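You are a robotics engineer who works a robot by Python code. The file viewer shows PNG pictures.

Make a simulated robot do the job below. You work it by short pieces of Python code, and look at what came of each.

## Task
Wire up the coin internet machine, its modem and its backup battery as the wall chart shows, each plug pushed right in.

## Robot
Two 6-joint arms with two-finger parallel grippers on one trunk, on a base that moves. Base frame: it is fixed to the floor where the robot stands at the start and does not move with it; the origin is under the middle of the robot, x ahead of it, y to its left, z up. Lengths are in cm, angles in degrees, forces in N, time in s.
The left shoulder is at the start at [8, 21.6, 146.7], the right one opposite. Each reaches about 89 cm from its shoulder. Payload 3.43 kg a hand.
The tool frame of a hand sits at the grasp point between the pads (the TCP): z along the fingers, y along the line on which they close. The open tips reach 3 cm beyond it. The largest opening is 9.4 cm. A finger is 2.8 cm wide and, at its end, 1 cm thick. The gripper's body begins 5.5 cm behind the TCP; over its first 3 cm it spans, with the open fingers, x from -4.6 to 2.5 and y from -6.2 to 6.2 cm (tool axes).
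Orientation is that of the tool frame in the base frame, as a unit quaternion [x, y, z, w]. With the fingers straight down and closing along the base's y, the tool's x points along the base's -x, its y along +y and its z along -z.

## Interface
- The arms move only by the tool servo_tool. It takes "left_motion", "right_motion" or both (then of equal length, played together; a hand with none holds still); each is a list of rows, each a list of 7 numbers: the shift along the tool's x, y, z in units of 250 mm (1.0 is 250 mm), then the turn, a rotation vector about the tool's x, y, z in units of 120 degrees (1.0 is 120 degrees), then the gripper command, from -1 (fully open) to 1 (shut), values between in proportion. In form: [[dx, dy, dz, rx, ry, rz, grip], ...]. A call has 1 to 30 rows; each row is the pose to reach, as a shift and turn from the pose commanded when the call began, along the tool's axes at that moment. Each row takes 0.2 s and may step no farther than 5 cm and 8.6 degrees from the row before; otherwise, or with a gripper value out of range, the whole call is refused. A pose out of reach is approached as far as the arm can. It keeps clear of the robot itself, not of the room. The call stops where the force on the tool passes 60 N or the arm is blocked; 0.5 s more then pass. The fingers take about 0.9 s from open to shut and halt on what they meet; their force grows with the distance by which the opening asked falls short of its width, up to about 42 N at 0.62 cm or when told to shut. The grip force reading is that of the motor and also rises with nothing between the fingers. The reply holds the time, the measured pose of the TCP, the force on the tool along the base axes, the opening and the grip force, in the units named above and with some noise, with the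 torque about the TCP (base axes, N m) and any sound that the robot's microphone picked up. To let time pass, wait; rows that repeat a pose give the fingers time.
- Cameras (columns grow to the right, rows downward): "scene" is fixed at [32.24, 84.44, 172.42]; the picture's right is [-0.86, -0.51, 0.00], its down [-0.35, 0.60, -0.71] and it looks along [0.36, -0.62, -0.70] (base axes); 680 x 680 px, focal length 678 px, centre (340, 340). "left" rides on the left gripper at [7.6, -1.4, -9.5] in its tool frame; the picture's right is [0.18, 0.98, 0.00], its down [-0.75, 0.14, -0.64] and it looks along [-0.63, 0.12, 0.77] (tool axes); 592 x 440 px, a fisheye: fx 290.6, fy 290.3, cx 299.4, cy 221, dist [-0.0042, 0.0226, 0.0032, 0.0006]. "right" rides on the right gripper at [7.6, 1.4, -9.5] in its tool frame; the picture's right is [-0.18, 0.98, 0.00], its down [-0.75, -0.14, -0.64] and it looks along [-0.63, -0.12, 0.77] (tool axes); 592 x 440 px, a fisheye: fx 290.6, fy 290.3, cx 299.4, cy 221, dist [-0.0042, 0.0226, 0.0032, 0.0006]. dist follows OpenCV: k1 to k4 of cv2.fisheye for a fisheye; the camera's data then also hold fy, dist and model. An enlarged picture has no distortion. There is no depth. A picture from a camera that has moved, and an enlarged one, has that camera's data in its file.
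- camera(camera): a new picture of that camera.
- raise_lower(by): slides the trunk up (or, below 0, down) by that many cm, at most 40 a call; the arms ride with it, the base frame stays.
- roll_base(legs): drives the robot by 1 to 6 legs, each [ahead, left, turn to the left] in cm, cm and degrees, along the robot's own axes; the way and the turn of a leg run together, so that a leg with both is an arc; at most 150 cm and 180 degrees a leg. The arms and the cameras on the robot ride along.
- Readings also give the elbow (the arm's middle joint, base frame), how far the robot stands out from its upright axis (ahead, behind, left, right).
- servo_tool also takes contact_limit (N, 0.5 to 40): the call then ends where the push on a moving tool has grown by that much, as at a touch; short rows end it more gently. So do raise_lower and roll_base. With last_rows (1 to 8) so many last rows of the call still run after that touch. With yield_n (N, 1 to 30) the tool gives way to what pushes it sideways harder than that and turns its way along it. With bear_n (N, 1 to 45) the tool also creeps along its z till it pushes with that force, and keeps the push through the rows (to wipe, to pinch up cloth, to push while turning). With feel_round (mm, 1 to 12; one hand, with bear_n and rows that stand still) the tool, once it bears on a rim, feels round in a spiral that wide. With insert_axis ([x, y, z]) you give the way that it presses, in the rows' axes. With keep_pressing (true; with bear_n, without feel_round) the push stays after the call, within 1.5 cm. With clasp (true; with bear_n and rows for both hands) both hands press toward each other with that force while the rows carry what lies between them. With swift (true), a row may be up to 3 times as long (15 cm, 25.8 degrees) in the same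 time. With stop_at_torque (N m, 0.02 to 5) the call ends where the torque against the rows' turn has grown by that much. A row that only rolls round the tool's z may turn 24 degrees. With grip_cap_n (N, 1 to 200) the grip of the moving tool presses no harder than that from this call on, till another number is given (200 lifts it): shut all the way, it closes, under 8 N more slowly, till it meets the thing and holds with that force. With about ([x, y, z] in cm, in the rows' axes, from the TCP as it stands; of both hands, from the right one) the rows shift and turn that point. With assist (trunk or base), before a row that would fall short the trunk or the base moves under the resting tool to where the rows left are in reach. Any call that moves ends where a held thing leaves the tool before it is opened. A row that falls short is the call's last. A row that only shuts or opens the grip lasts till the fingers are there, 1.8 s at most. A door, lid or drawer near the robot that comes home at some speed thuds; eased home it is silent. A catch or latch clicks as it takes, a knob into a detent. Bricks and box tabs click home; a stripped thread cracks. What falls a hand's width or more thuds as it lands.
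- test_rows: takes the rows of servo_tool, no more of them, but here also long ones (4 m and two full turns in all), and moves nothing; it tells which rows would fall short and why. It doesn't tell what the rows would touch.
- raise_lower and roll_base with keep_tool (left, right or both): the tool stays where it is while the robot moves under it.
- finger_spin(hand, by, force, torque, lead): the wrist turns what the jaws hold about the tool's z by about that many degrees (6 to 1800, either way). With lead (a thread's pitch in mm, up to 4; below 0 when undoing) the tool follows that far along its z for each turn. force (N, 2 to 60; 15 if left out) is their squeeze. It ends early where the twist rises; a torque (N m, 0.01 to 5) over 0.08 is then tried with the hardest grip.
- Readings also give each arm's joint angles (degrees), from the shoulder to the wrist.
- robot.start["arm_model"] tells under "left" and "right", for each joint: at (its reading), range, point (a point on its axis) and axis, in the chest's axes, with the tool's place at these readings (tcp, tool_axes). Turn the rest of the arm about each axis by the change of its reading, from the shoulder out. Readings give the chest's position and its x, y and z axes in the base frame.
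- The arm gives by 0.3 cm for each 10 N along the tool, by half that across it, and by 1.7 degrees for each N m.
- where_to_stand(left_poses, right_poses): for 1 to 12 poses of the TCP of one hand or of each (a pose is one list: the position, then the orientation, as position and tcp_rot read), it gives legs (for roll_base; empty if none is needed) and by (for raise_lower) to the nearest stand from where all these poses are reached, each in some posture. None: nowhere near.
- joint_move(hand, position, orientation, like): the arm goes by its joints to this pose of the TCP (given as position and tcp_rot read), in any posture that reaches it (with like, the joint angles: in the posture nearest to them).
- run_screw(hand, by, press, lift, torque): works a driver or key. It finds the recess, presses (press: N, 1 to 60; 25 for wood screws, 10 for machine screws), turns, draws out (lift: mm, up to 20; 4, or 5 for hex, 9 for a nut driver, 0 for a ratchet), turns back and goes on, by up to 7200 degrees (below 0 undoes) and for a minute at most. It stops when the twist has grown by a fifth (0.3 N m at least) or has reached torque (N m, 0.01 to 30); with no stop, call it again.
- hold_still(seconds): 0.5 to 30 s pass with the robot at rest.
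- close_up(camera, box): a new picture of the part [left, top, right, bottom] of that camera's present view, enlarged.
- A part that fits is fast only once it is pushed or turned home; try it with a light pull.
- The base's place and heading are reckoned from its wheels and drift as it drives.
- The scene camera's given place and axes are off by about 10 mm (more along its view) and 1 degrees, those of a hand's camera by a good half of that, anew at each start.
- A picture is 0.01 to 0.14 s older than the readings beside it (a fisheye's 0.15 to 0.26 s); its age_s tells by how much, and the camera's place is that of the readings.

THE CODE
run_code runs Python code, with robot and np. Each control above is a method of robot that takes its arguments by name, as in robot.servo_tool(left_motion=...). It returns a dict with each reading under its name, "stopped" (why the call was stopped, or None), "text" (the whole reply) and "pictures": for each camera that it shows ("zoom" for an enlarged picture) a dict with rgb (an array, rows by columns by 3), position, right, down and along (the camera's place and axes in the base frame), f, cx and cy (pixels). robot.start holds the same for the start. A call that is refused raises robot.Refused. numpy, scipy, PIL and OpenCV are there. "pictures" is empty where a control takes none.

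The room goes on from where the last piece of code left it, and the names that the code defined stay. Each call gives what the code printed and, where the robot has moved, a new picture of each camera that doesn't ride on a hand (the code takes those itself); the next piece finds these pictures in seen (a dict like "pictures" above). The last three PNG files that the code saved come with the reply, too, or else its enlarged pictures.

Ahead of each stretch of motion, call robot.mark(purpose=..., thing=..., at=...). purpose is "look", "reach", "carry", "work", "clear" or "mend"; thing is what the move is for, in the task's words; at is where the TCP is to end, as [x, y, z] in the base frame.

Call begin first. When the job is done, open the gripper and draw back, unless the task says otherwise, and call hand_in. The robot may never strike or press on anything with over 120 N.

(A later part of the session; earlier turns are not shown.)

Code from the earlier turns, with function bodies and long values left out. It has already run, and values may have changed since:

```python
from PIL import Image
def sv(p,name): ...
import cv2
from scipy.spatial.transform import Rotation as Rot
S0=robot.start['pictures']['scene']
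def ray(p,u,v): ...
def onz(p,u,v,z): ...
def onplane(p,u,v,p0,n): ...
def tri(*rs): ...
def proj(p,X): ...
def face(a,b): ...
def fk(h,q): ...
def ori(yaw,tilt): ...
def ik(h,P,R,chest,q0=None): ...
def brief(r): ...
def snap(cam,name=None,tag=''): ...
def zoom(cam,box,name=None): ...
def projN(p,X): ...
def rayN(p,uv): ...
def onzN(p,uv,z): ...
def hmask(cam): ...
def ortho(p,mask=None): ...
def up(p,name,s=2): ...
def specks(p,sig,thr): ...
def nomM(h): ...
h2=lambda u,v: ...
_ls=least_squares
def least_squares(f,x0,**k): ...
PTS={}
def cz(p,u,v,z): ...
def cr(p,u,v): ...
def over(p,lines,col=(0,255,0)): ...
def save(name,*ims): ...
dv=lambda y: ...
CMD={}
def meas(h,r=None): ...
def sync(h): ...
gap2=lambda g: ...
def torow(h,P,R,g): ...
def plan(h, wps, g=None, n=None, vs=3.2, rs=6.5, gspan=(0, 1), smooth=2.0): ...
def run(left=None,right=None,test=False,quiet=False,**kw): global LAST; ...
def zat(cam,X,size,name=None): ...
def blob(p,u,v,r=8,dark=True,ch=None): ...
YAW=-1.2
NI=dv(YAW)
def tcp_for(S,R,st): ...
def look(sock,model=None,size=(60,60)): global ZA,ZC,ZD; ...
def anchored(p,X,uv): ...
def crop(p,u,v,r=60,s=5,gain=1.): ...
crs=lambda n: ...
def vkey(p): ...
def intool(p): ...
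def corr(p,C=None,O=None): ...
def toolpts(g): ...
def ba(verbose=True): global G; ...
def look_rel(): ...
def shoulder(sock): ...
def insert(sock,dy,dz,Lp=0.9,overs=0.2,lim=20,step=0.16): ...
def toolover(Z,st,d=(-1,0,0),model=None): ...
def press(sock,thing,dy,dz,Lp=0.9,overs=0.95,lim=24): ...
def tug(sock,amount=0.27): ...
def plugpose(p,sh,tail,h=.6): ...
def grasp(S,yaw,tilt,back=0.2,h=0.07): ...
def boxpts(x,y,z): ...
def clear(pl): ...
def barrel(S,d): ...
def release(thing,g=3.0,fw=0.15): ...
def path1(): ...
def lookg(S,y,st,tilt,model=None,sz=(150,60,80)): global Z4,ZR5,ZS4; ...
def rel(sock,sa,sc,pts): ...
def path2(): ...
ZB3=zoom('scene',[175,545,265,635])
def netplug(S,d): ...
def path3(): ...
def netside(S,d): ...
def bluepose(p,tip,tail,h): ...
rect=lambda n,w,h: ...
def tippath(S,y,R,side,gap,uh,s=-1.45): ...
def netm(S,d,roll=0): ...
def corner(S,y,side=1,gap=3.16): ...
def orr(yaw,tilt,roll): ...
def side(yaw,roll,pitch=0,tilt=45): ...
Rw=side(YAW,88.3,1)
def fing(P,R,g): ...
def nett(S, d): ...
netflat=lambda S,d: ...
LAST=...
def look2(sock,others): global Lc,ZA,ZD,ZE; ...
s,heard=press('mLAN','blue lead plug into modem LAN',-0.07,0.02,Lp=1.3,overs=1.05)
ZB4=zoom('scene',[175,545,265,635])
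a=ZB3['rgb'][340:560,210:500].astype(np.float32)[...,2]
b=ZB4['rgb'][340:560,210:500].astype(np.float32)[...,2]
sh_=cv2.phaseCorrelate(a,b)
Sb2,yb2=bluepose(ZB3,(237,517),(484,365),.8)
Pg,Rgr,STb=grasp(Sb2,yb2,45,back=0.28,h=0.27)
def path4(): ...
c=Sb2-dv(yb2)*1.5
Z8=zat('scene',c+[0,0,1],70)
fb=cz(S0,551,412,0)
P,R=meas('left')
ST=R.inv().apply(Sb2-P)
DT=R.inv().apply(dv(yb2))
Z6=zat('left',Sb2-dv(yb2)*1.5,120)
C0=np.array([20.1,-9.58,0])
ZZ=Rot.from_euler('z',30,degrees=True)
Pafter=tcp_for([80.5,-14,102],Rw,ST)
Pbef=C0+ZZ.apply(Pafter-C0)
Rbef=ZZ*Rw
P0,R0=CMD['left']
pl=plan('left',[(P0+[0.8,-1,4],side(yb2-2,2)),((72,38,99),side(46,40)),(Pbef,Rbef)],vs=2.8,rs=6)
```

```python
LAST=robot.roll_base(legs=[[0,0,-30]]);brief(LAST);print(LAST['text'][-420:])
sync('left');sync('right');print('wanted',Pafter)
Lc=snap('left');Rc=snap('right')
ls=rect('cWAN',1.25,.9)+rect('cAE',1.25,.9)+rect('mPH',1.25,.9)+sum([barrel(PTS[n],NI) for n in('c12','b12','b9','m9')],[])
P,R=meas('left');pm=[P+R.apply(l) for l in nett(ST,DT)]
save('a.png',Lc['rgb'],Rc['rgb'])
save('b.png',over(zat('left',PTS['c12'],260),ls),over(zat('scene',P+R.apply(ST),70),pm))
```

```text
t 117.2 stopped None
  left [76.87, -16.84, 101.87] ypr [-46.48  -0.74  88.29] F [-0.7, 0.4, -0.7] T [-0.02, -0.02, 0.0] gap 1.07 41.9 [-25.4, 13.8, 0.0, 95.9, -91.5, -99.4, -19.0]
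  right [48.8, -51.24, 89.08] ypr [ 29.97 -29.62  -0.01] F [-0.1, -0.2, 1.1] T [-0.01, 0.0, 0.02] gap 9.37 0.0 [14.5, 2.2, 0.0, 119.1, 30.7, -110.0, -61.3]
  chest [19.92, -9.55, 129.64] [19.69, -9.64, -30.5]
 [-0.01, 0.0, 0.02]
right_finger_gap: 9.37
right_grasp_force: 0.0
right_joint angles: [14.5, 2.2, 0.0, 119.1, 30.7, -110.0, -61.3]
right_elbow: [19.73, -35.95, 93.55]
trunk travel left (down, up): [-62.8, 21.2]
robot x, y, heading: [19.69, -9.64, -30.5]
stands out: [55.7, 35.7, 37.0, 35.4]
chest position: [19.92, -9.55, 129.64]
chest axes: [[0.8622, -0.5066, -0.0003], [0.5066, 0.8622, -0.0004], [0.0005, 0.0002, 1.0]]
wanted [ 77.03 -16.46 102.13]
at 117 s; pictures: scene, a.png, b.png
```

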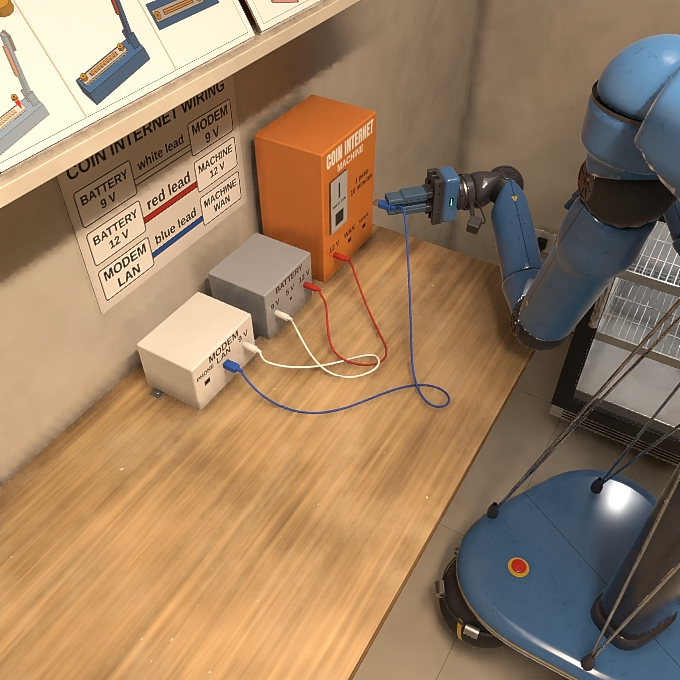

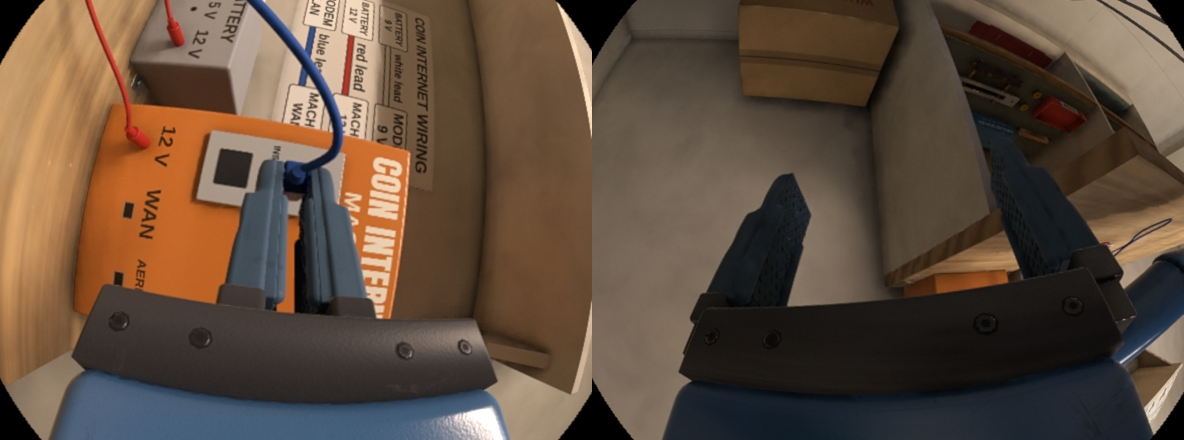

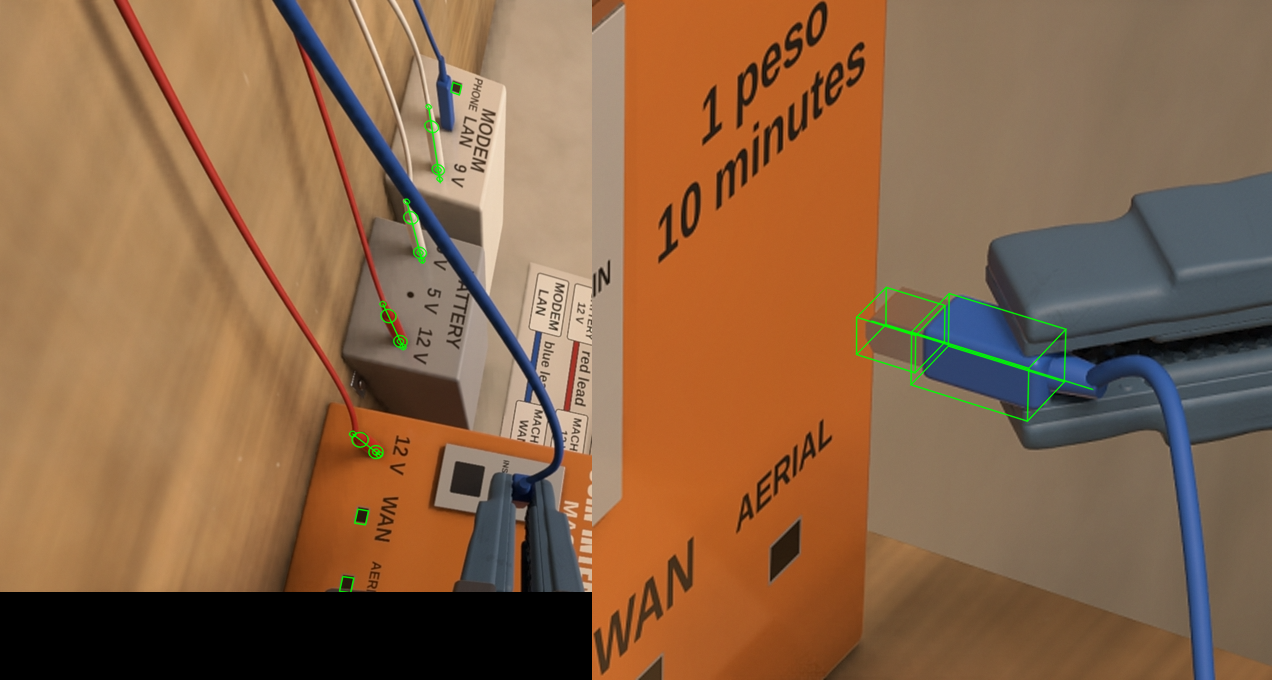

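```python
ST=ST+np.array([-0.707,0,-0.707])*0.12
Ppre=tcp_for(PTS['cWAN']-NI*2.1,Rw,ST)+[0.05,0,0.15]
pl=plan('left',[(Ppre+[-1.6,0,0.8],Rw),(Ppre,Rw)],vs=2.0)
print(len(pl),clear(pl));run(pl,test=True)
robot.mark(purpose='carry',thing='blue lead plug to machine WAN',at=Ppre.tolist())
run(pl+[pl[-1]]*2);print(shoulder('cWAN'))
look2('cWAN',['cAE','c12','b12'])
```

```text
10 {('bar', 'table'): 0.67, ('ring', 'table'): 1.66, ('cam', 'table'): 2.04}
every row is in reach
  err left [ 0.13 -0.02  0.12] [-0.1   0.16 -0.2 ]
t 119.6 stopped None
  left [82.81, -19.68, 89.32] ypr [-46.38  -0.46  87.9 ] F [0.2, -0.6, 0.8] T [0.02, 0.0, 0.0] gap 1.07 42.3 [-21.6, 23.9, 0.0, 58.2, -87.2, -95.3, 8.6]
  right [48.81, -51.25, 89.08] ypr [ 29.98 -29.79   0.07] F [0.0, 0.2, -0.1] T [-0.03, -0.01, -0.04] gap 9.37 0.1 [14.5, 2.2, 0.0, 119.1, 30.7, -110.0, -61.3]
  chest [19.88, -9.58, 129.64] [19.69, -9.64, -30.5]
  >> ["left joints allow a turn about the tool's z of: [180.0, -160.0]"]
[-1.91 -0.03  0.26]
at 120 s; pictures: scene, a.png, b.png
```

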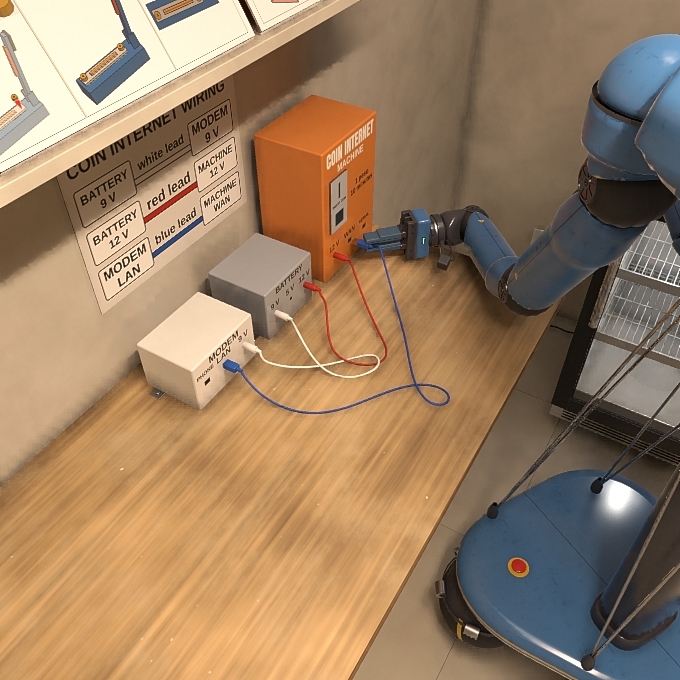

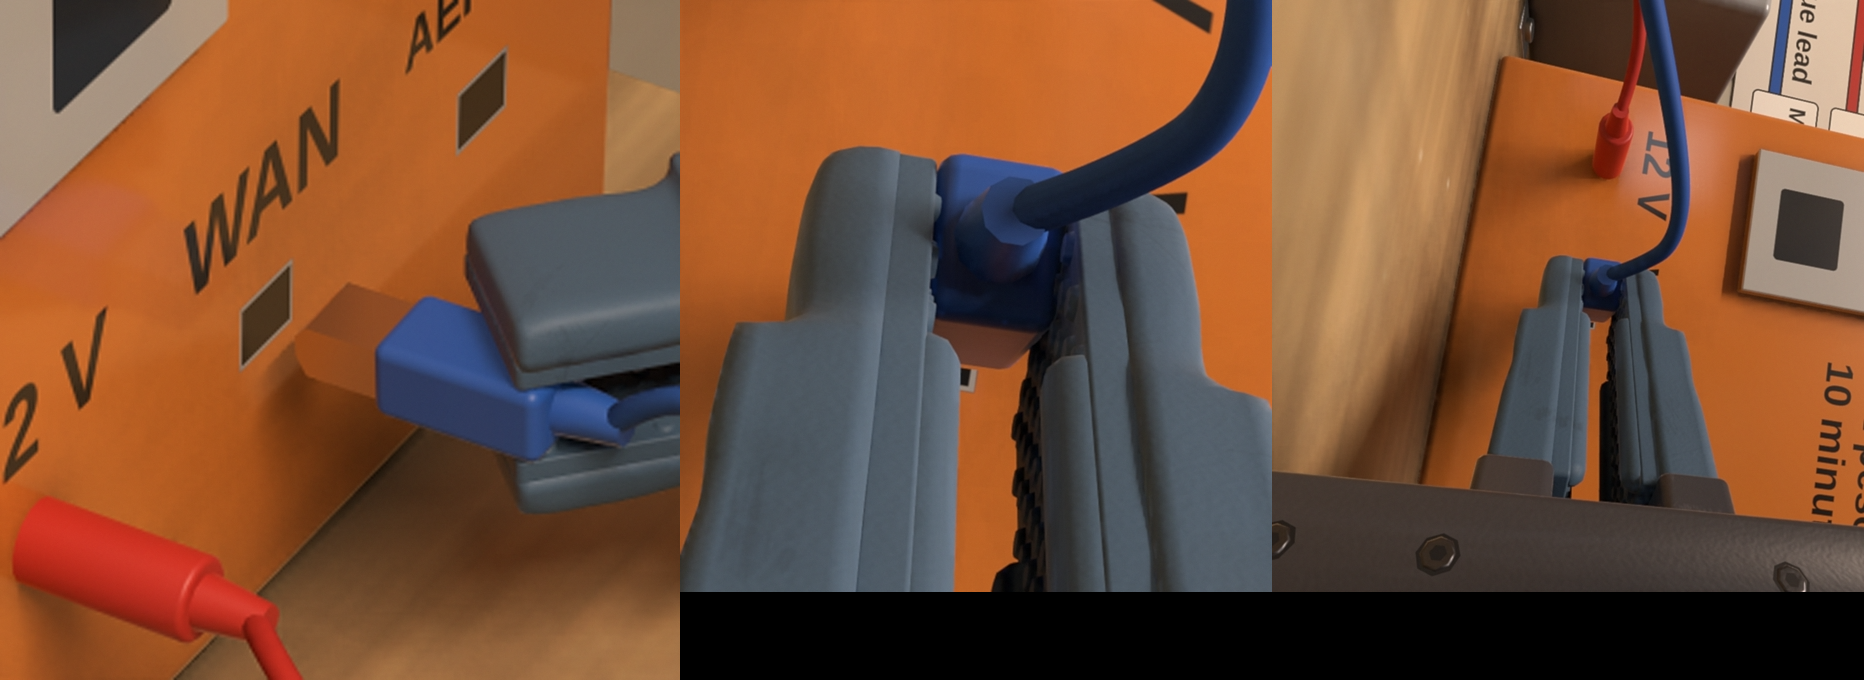

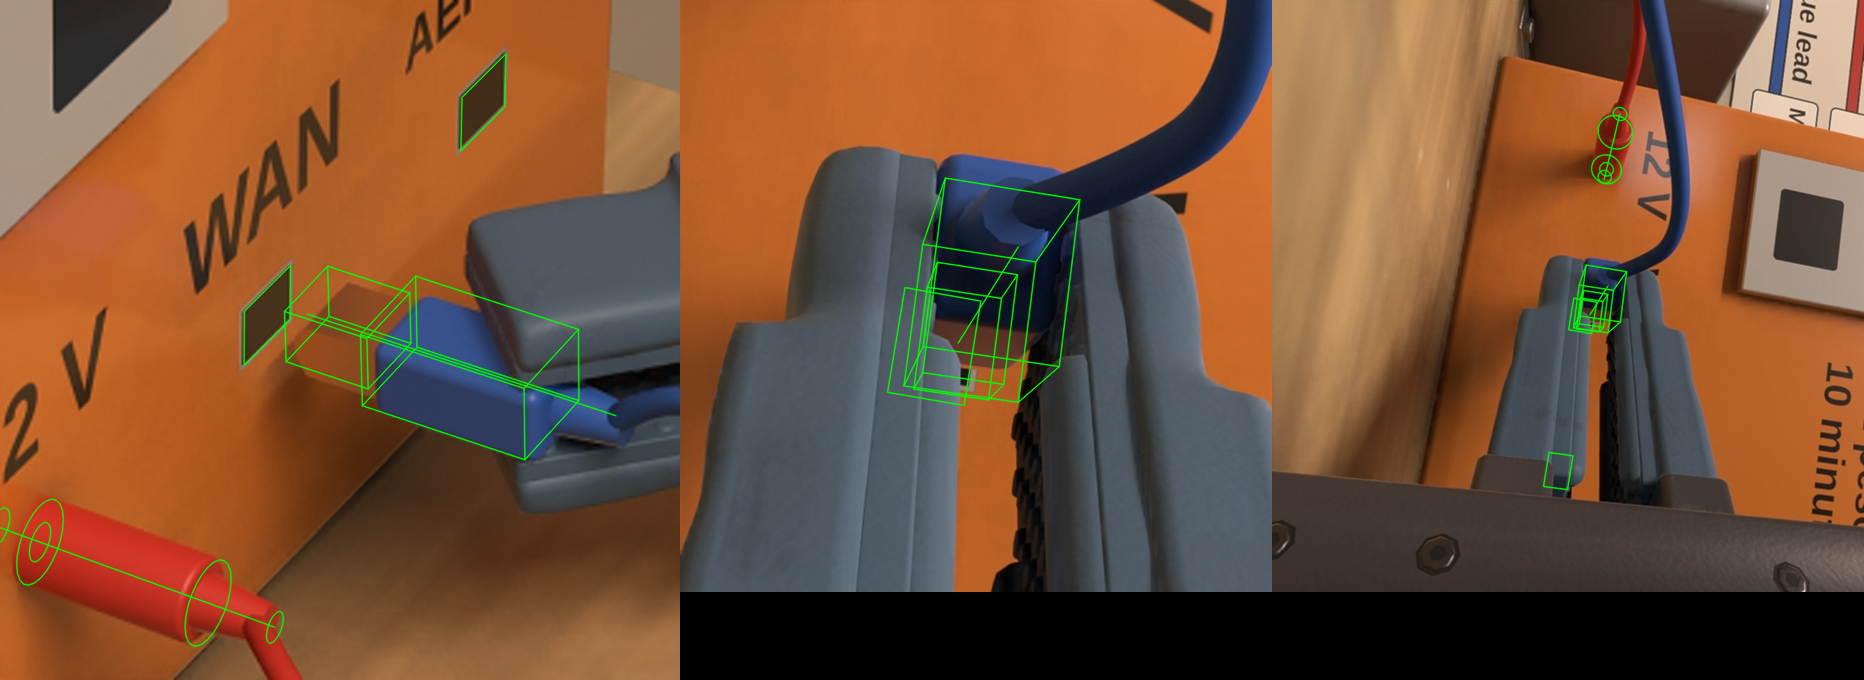

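```python
sd=np.cross([0,0,1],NI);W0=PTS['cWAN'];ez=np.array([0,0,1.])
qd=corr(ZD);Xc=W0-sd*.63+ez*.455;o_,d_=ray(qd,289,386);v=Xc-o_;qd['position']=qd['position']+(v-d_*(v@d_));print('cam shift',v-d_*(v@d_))
qa=anchored(ZA,W0,(266,315))
P,R=meas('left');dw=R.apply(DT);yw=R.apply([0,1,0]);uw=np.cross(yw,dw)
def f(x):
    S=W0+NI*x[0]+sd*x[1]+ez*x[2];r=[]
    r.append(projN(qd,S-dw*3.55)-[333,212]);r.append(projN(qa,S-dw*3.55)-[623,424])
    r.append(projN(qd,S-dw*2.5)-[319,243])
    for (a,b),uv in(((-1,1),(350,283)),((1,1),(307,331)),((1,-1),(308,378))): r.append(projN(qa,S+dw*x[3]+uw*a*.585+yw*b*.425)-uv)
    return np.concatenate(r)
s_=_ls(f,[-2,0,0,1.1]);print(s_.x,s_.fun,dw,uw)
save('a.png',crop(ZD,289,386,30,7),crop(ZD,325,235,105,2,1.8),crop(ZA,320,330,70,3,1.3),crop(ZA,620,424,35,6,1.5))
```

```text
cam shift [ 0.03 -0.23 -0.02]
[-2.03 -0.02  0.14  1.03] [-0.06 -1.01 -1.03  1.19 -2.71 -1.91  0.67 -1.83  0.64 -4.47  1.16 -1.19] [ 1.   -0.02 -0.02] [ 0.02  1.   -0.03]
at 120 s; pictures: a.png
```

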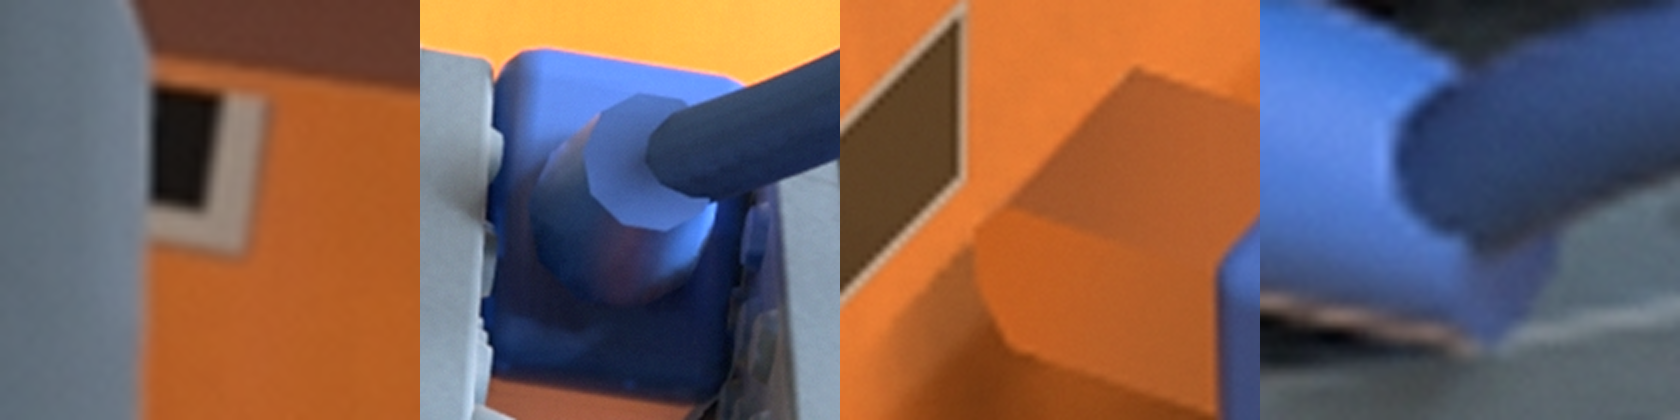

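```python
ST=ST-DT*0.12
s,heard=press('cWAN','blue lead plug into machine WAN',0.02,-0.12,Lp=1.3,overs=1.05)
if heard and s[0]>-0.25 and LAST['stopped'] is None: tug('cWAN',0.26)
look2('cWAN',['cAE','c12','b12'])
```

```text
err left [-0.91  0.06  0.03] [ 0.14 -0.1   1.03]
t 123.0 stopped None
  left [84.85, -19.65, 89.11] ypr [-45.15  -0.46  88.26] F [-19.7, 1.9, -0.3] T [0.01, -0.02, 0.42] gap 1.07 42.0 [-19.5, 28.8, 0.0, 49.5, -87.2, -94.3, 12.1]
  right [48.58, -51.29, 89.21] ypr [ 29.99 -29.89   0.03] F [-0.5, -0.5, 1.0] T [0.0, 0.03, -0.01] gap 9.37 0.0 [14.5, 2.2, 0.0, 119.1, 30.7, -110.0, -61.3]
  chest [19.69, -9.66, 129.64] [19.67, -9.64, -30.5]
  >> ["left joints allow a turn about the tool's z of: [180.0, -160.0]", 'heard: snap']
shoulder [-0.04  0.12  0.08]
  err left [ 0.23 -0.05 -0.14] [-0.08 -0.2  -0.2 ]
t 124.1 stopped None
  left [84.82, -19.73, 88.94] ypr [-46.38  -0.69  88.18] F [4.9, 1.7, 0.0] T [0.05, -0.08, -0.05] gap 1.07 42.0 [-19.8, 27.0, 0.0, 52.9, -87.6, -93.5, 10.9]
  right [48.88, -51.25, 89.08] ypr [ 30.03 -29.67   0.2 ] F [0.1, -0.6, 0.2] T [0.02, -0.01, -0.01] gap 9.37 0.1 [14.5, 2.2, 0.0, 119.1, 30.7, -110.0, -61.3]
  chest [19.95, -9.51, 129.68] [19.73, -9.65, -30.5]
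  >> ["left joints allow a turn about the tool's z of: [180.0, -160.0]"]
after pull [-0.02 -0.03 -0.1 ]
at 124 s; pictures: scene, a.png, b.png
```

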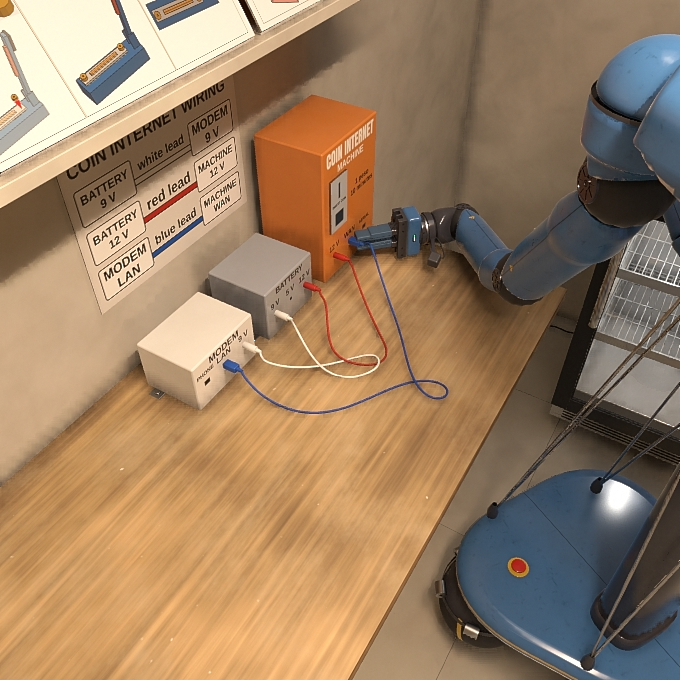

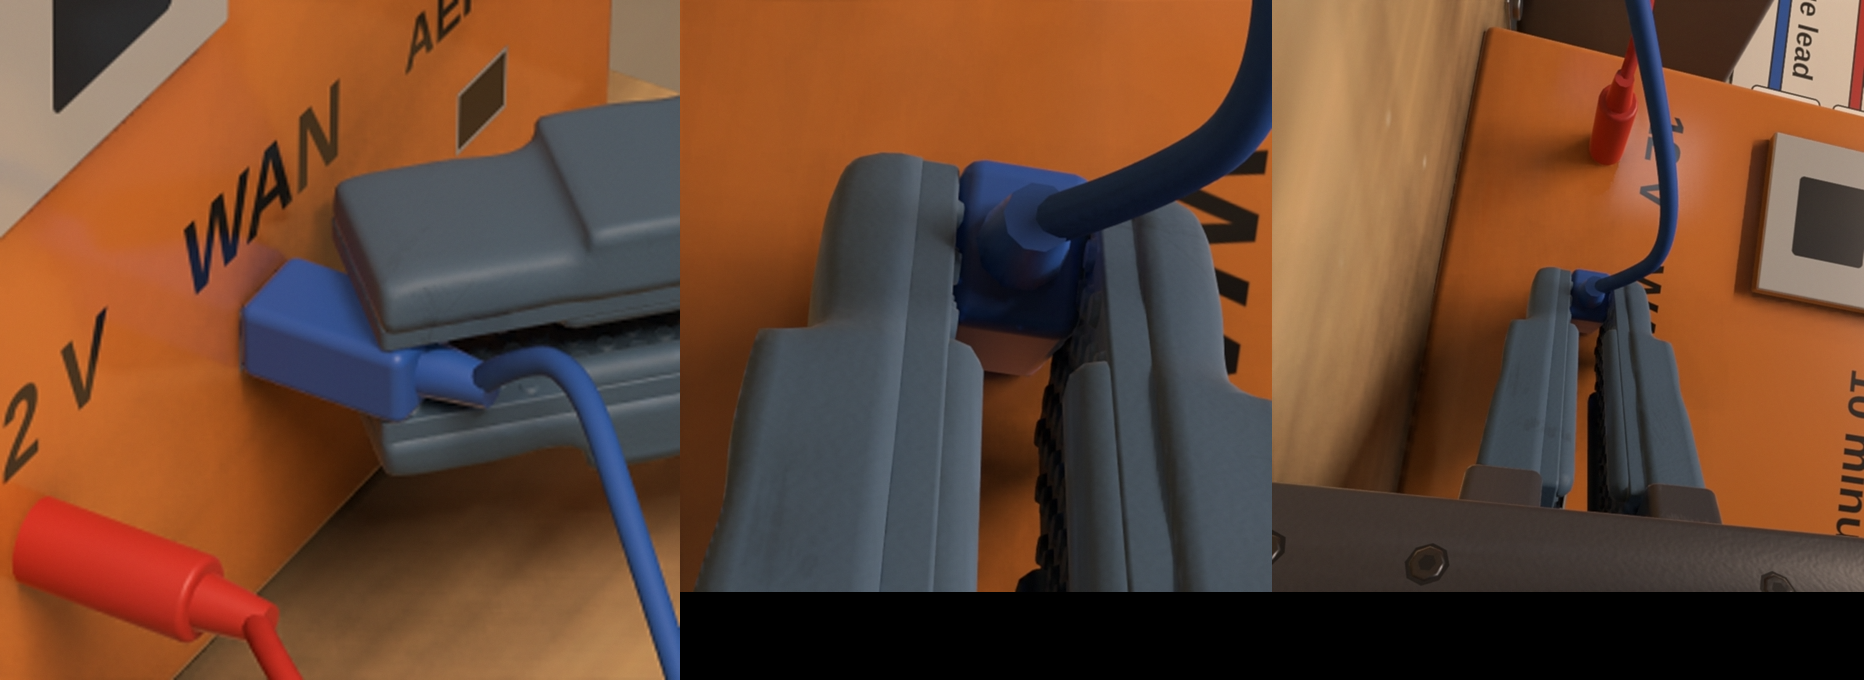

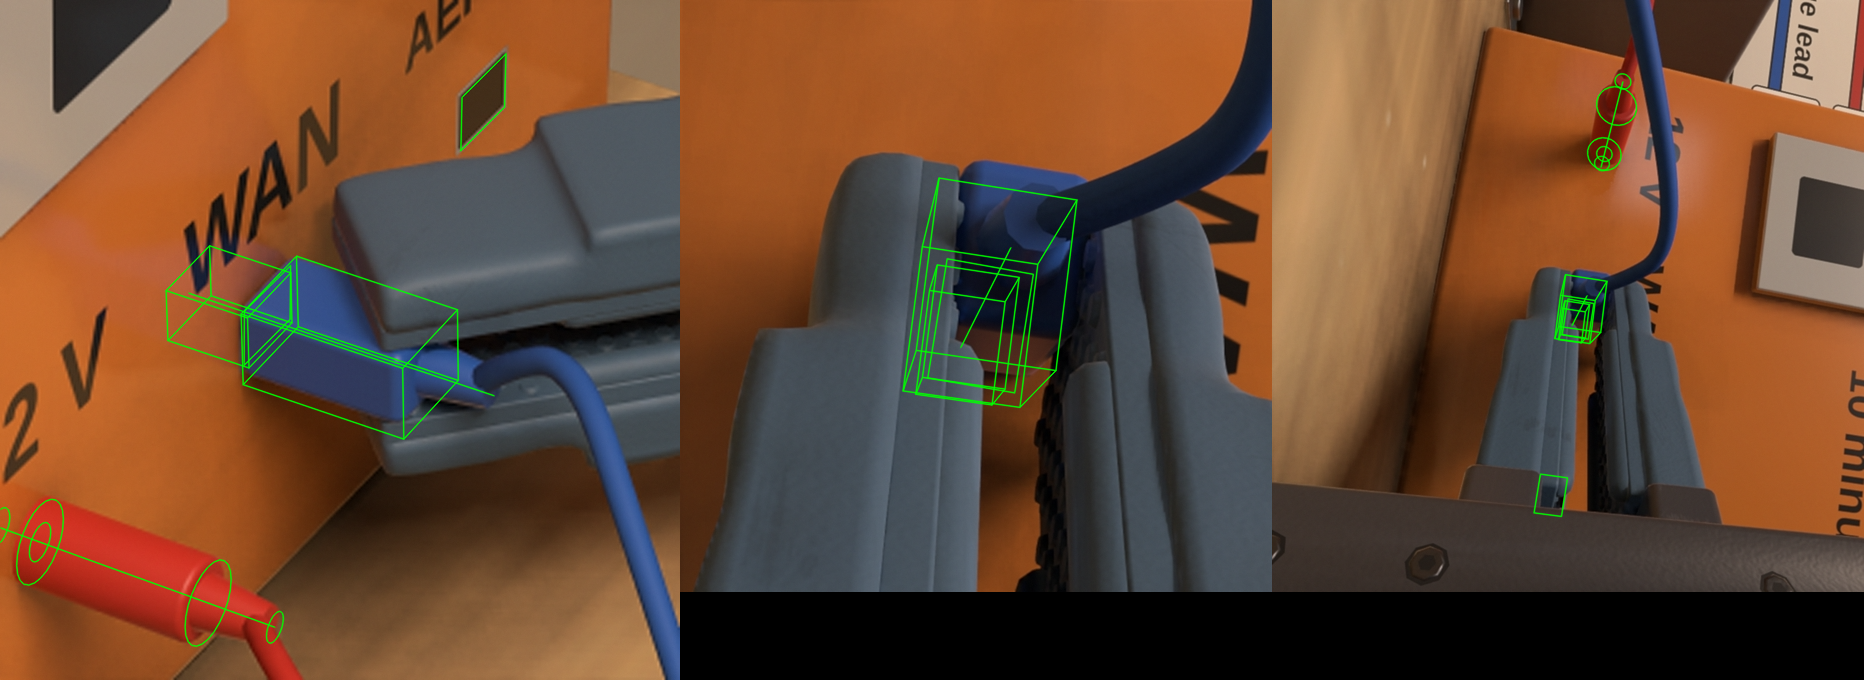

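```python
Pend=np.array([70,-23,104.])
def path5():
    P0,R0=CMD['left']
    return plan('left',[(P0+[-1.5,-2.8,0.2],R0),(P0+[-4.5,-4.5,3.5],side(YAW,86,1)),(Pend,side(-8,60))],vs=2.2,rs=6,smooth=1.2,g=-1.0,gspan=(.45,.95))
pl=path5();print(len(pl),clear(pl));run(pl,test=True)
release('blue lead plug in machine WAN',g=2.6,fw=0.22)
robot.mark(purpose='clear',thing='wired machine, modem and battery',at=Pend.tolist())
run(path5())
names=['mLAN','m9','b9','b12','c12','cWAN'];zs=[zat('scene',PTS[n]-NI*1.2+[0,0,.8],45) for n in names]
ims=[cv2.resize(np.asarray(z['rgb']).astype(np.uint8),(520,520),interpolation=cv2.INTER_AREA) for z in zs]
Image.fromarray(np.vstack([np.hstack(ims[:3]),np.hstack(ims[3:])])).save('a.png')
ims=[cv2.resize(over(z,(netflat if n in('mLAN','cWAN') else barrel)(PTS[n],NI)),(520,520),interpolation=cv2.INTER_AREA) for n,z in zip(names,zs)]
Image.fromarray(np.vstack([np.hstack(ims[:3]),np.hstack(ims[3:])])).save('b.png')
save('c.png',snap('left')['rgb'])
```

```text
13 {('bar', 'table'): 0.6, ('ring', 'table'): 1.58, ('cam', 'table'): 1.96}
every row is in reach
  >> ["left joints allow a turn about the tool's z of: [180.0, -160.0]"]
gap 2.57 [-0.4, -0.4, -0.1]
  err left [ 0.05 -0.08  0.2 ] [-0.36  0.34 -0.17]
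t 128.2 stopped None
  left [70.05, -23.08, 104.2] ypr [-48.87 -20.76  67.27] F [0.3, 0.9, 0.3] T [-0.01, 0.0, -0.02] gap 9.37 0.0 [-36.5, 16.3, 0.0, 109.5, -77.8, -109.8, -9.6]
  right [48.89, -51.32, 89.11] ypr [ 30.03 -29.67   0.2 ] F [0.4, -0.4, -1.1] T [-0.02, -0.03, 0.01] gap 9.37 0.0 [14.5, 2.2, 0.0, 119.1, 30.7, -110.0, -61.3]
  chest [19.94, -9.52, 129.66] [19.69, -9.64, -30.5]
  >> ["left joints allow a turn about the tool's z of: [160.0, -180.0]"]
at 128 s; pictures: scene, a.png, b.png, c.png
```

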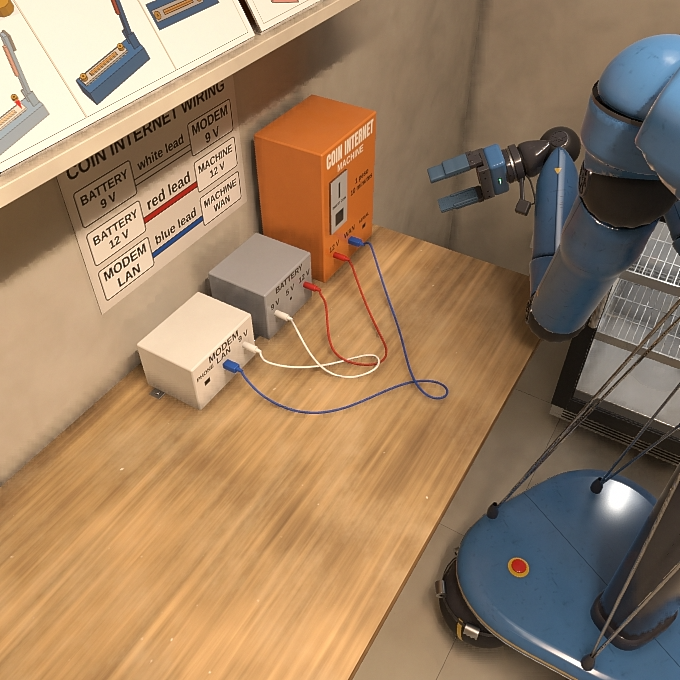

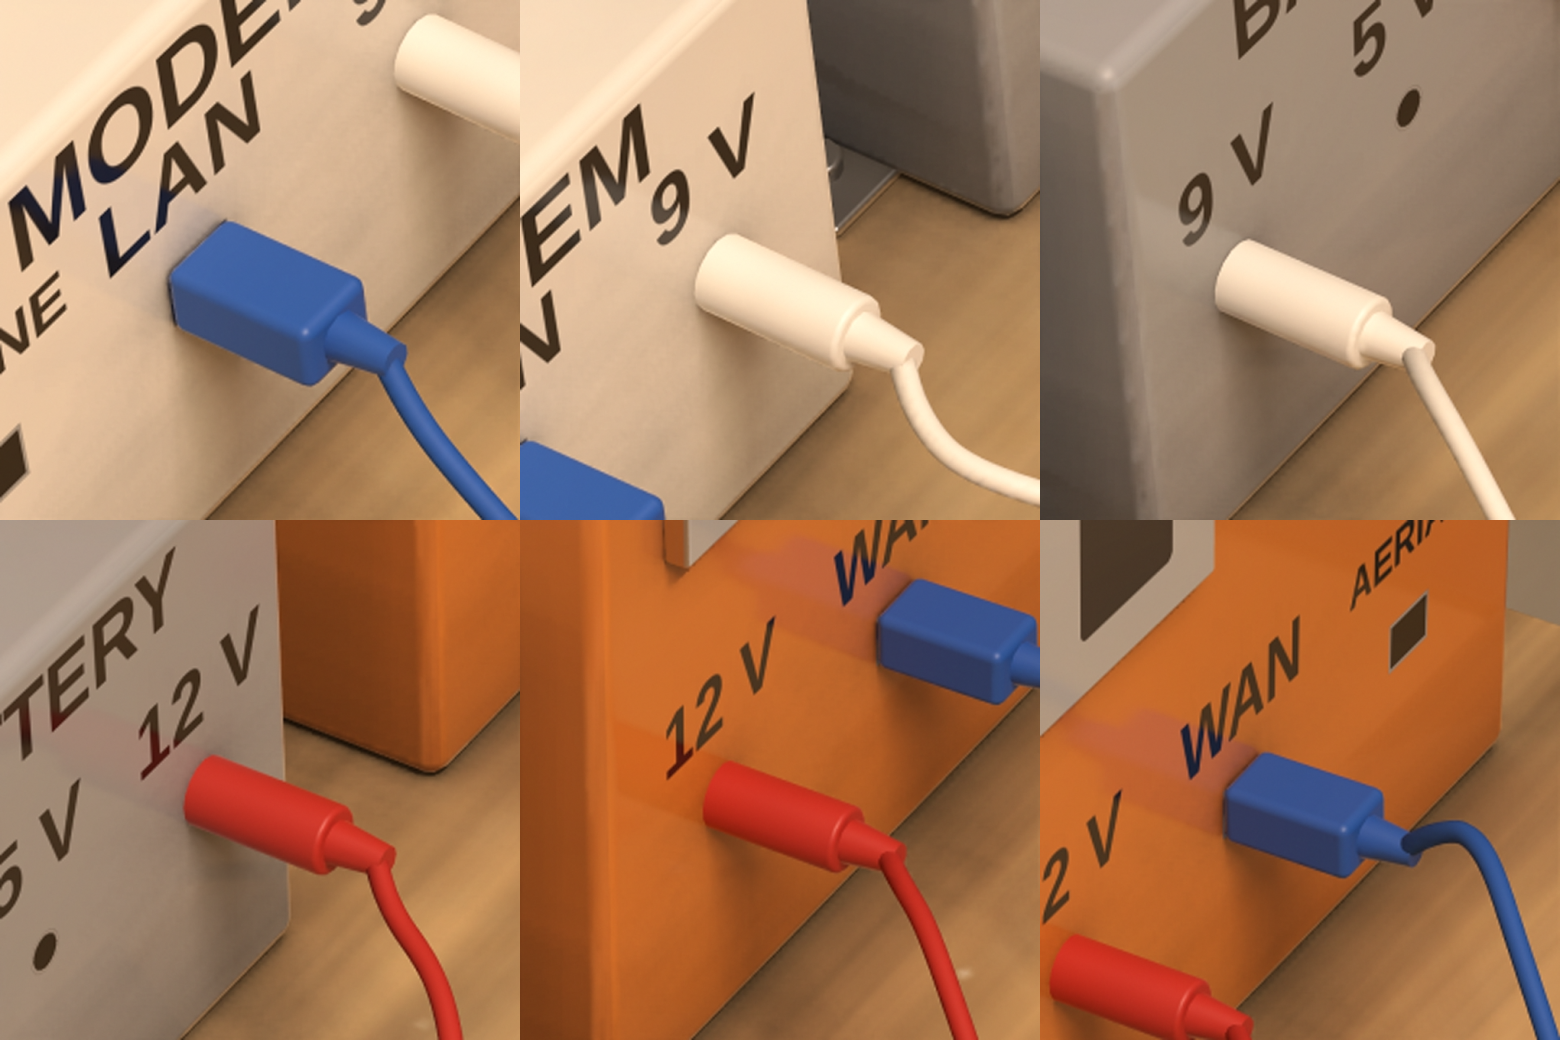

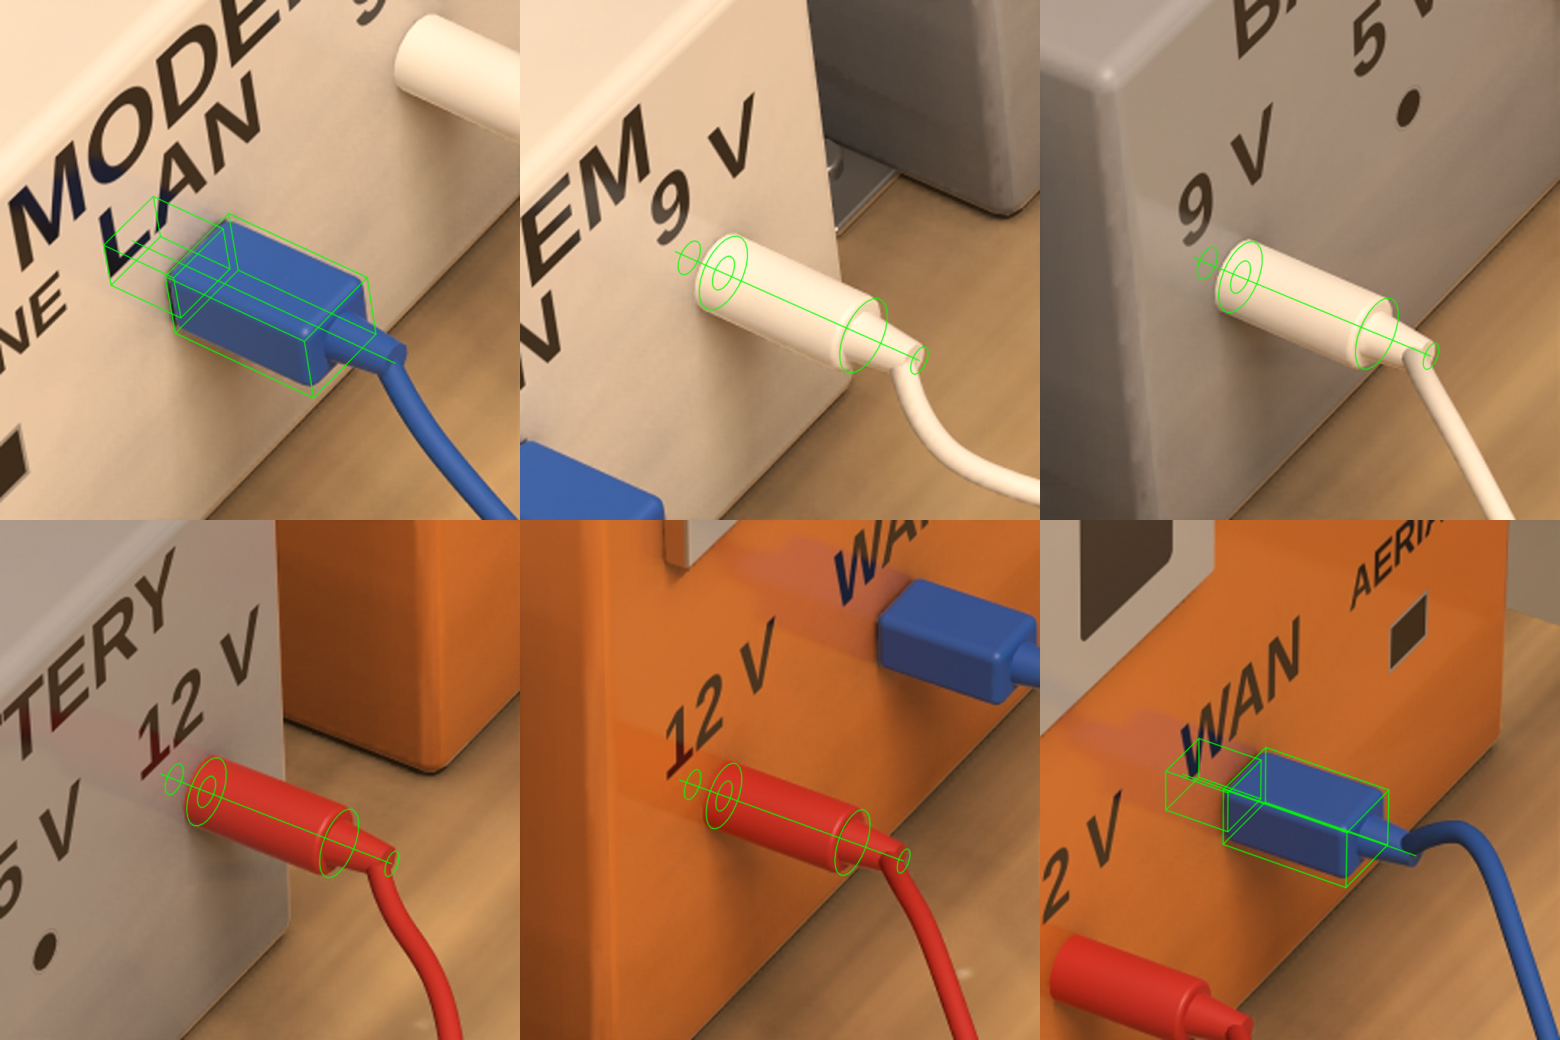

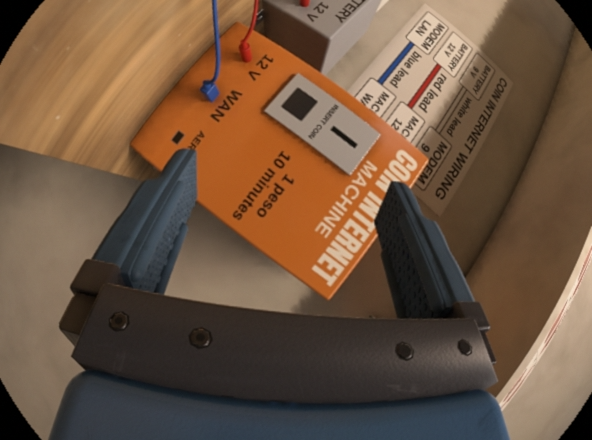

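Request:
hand_in()

```text
Handed in.
```

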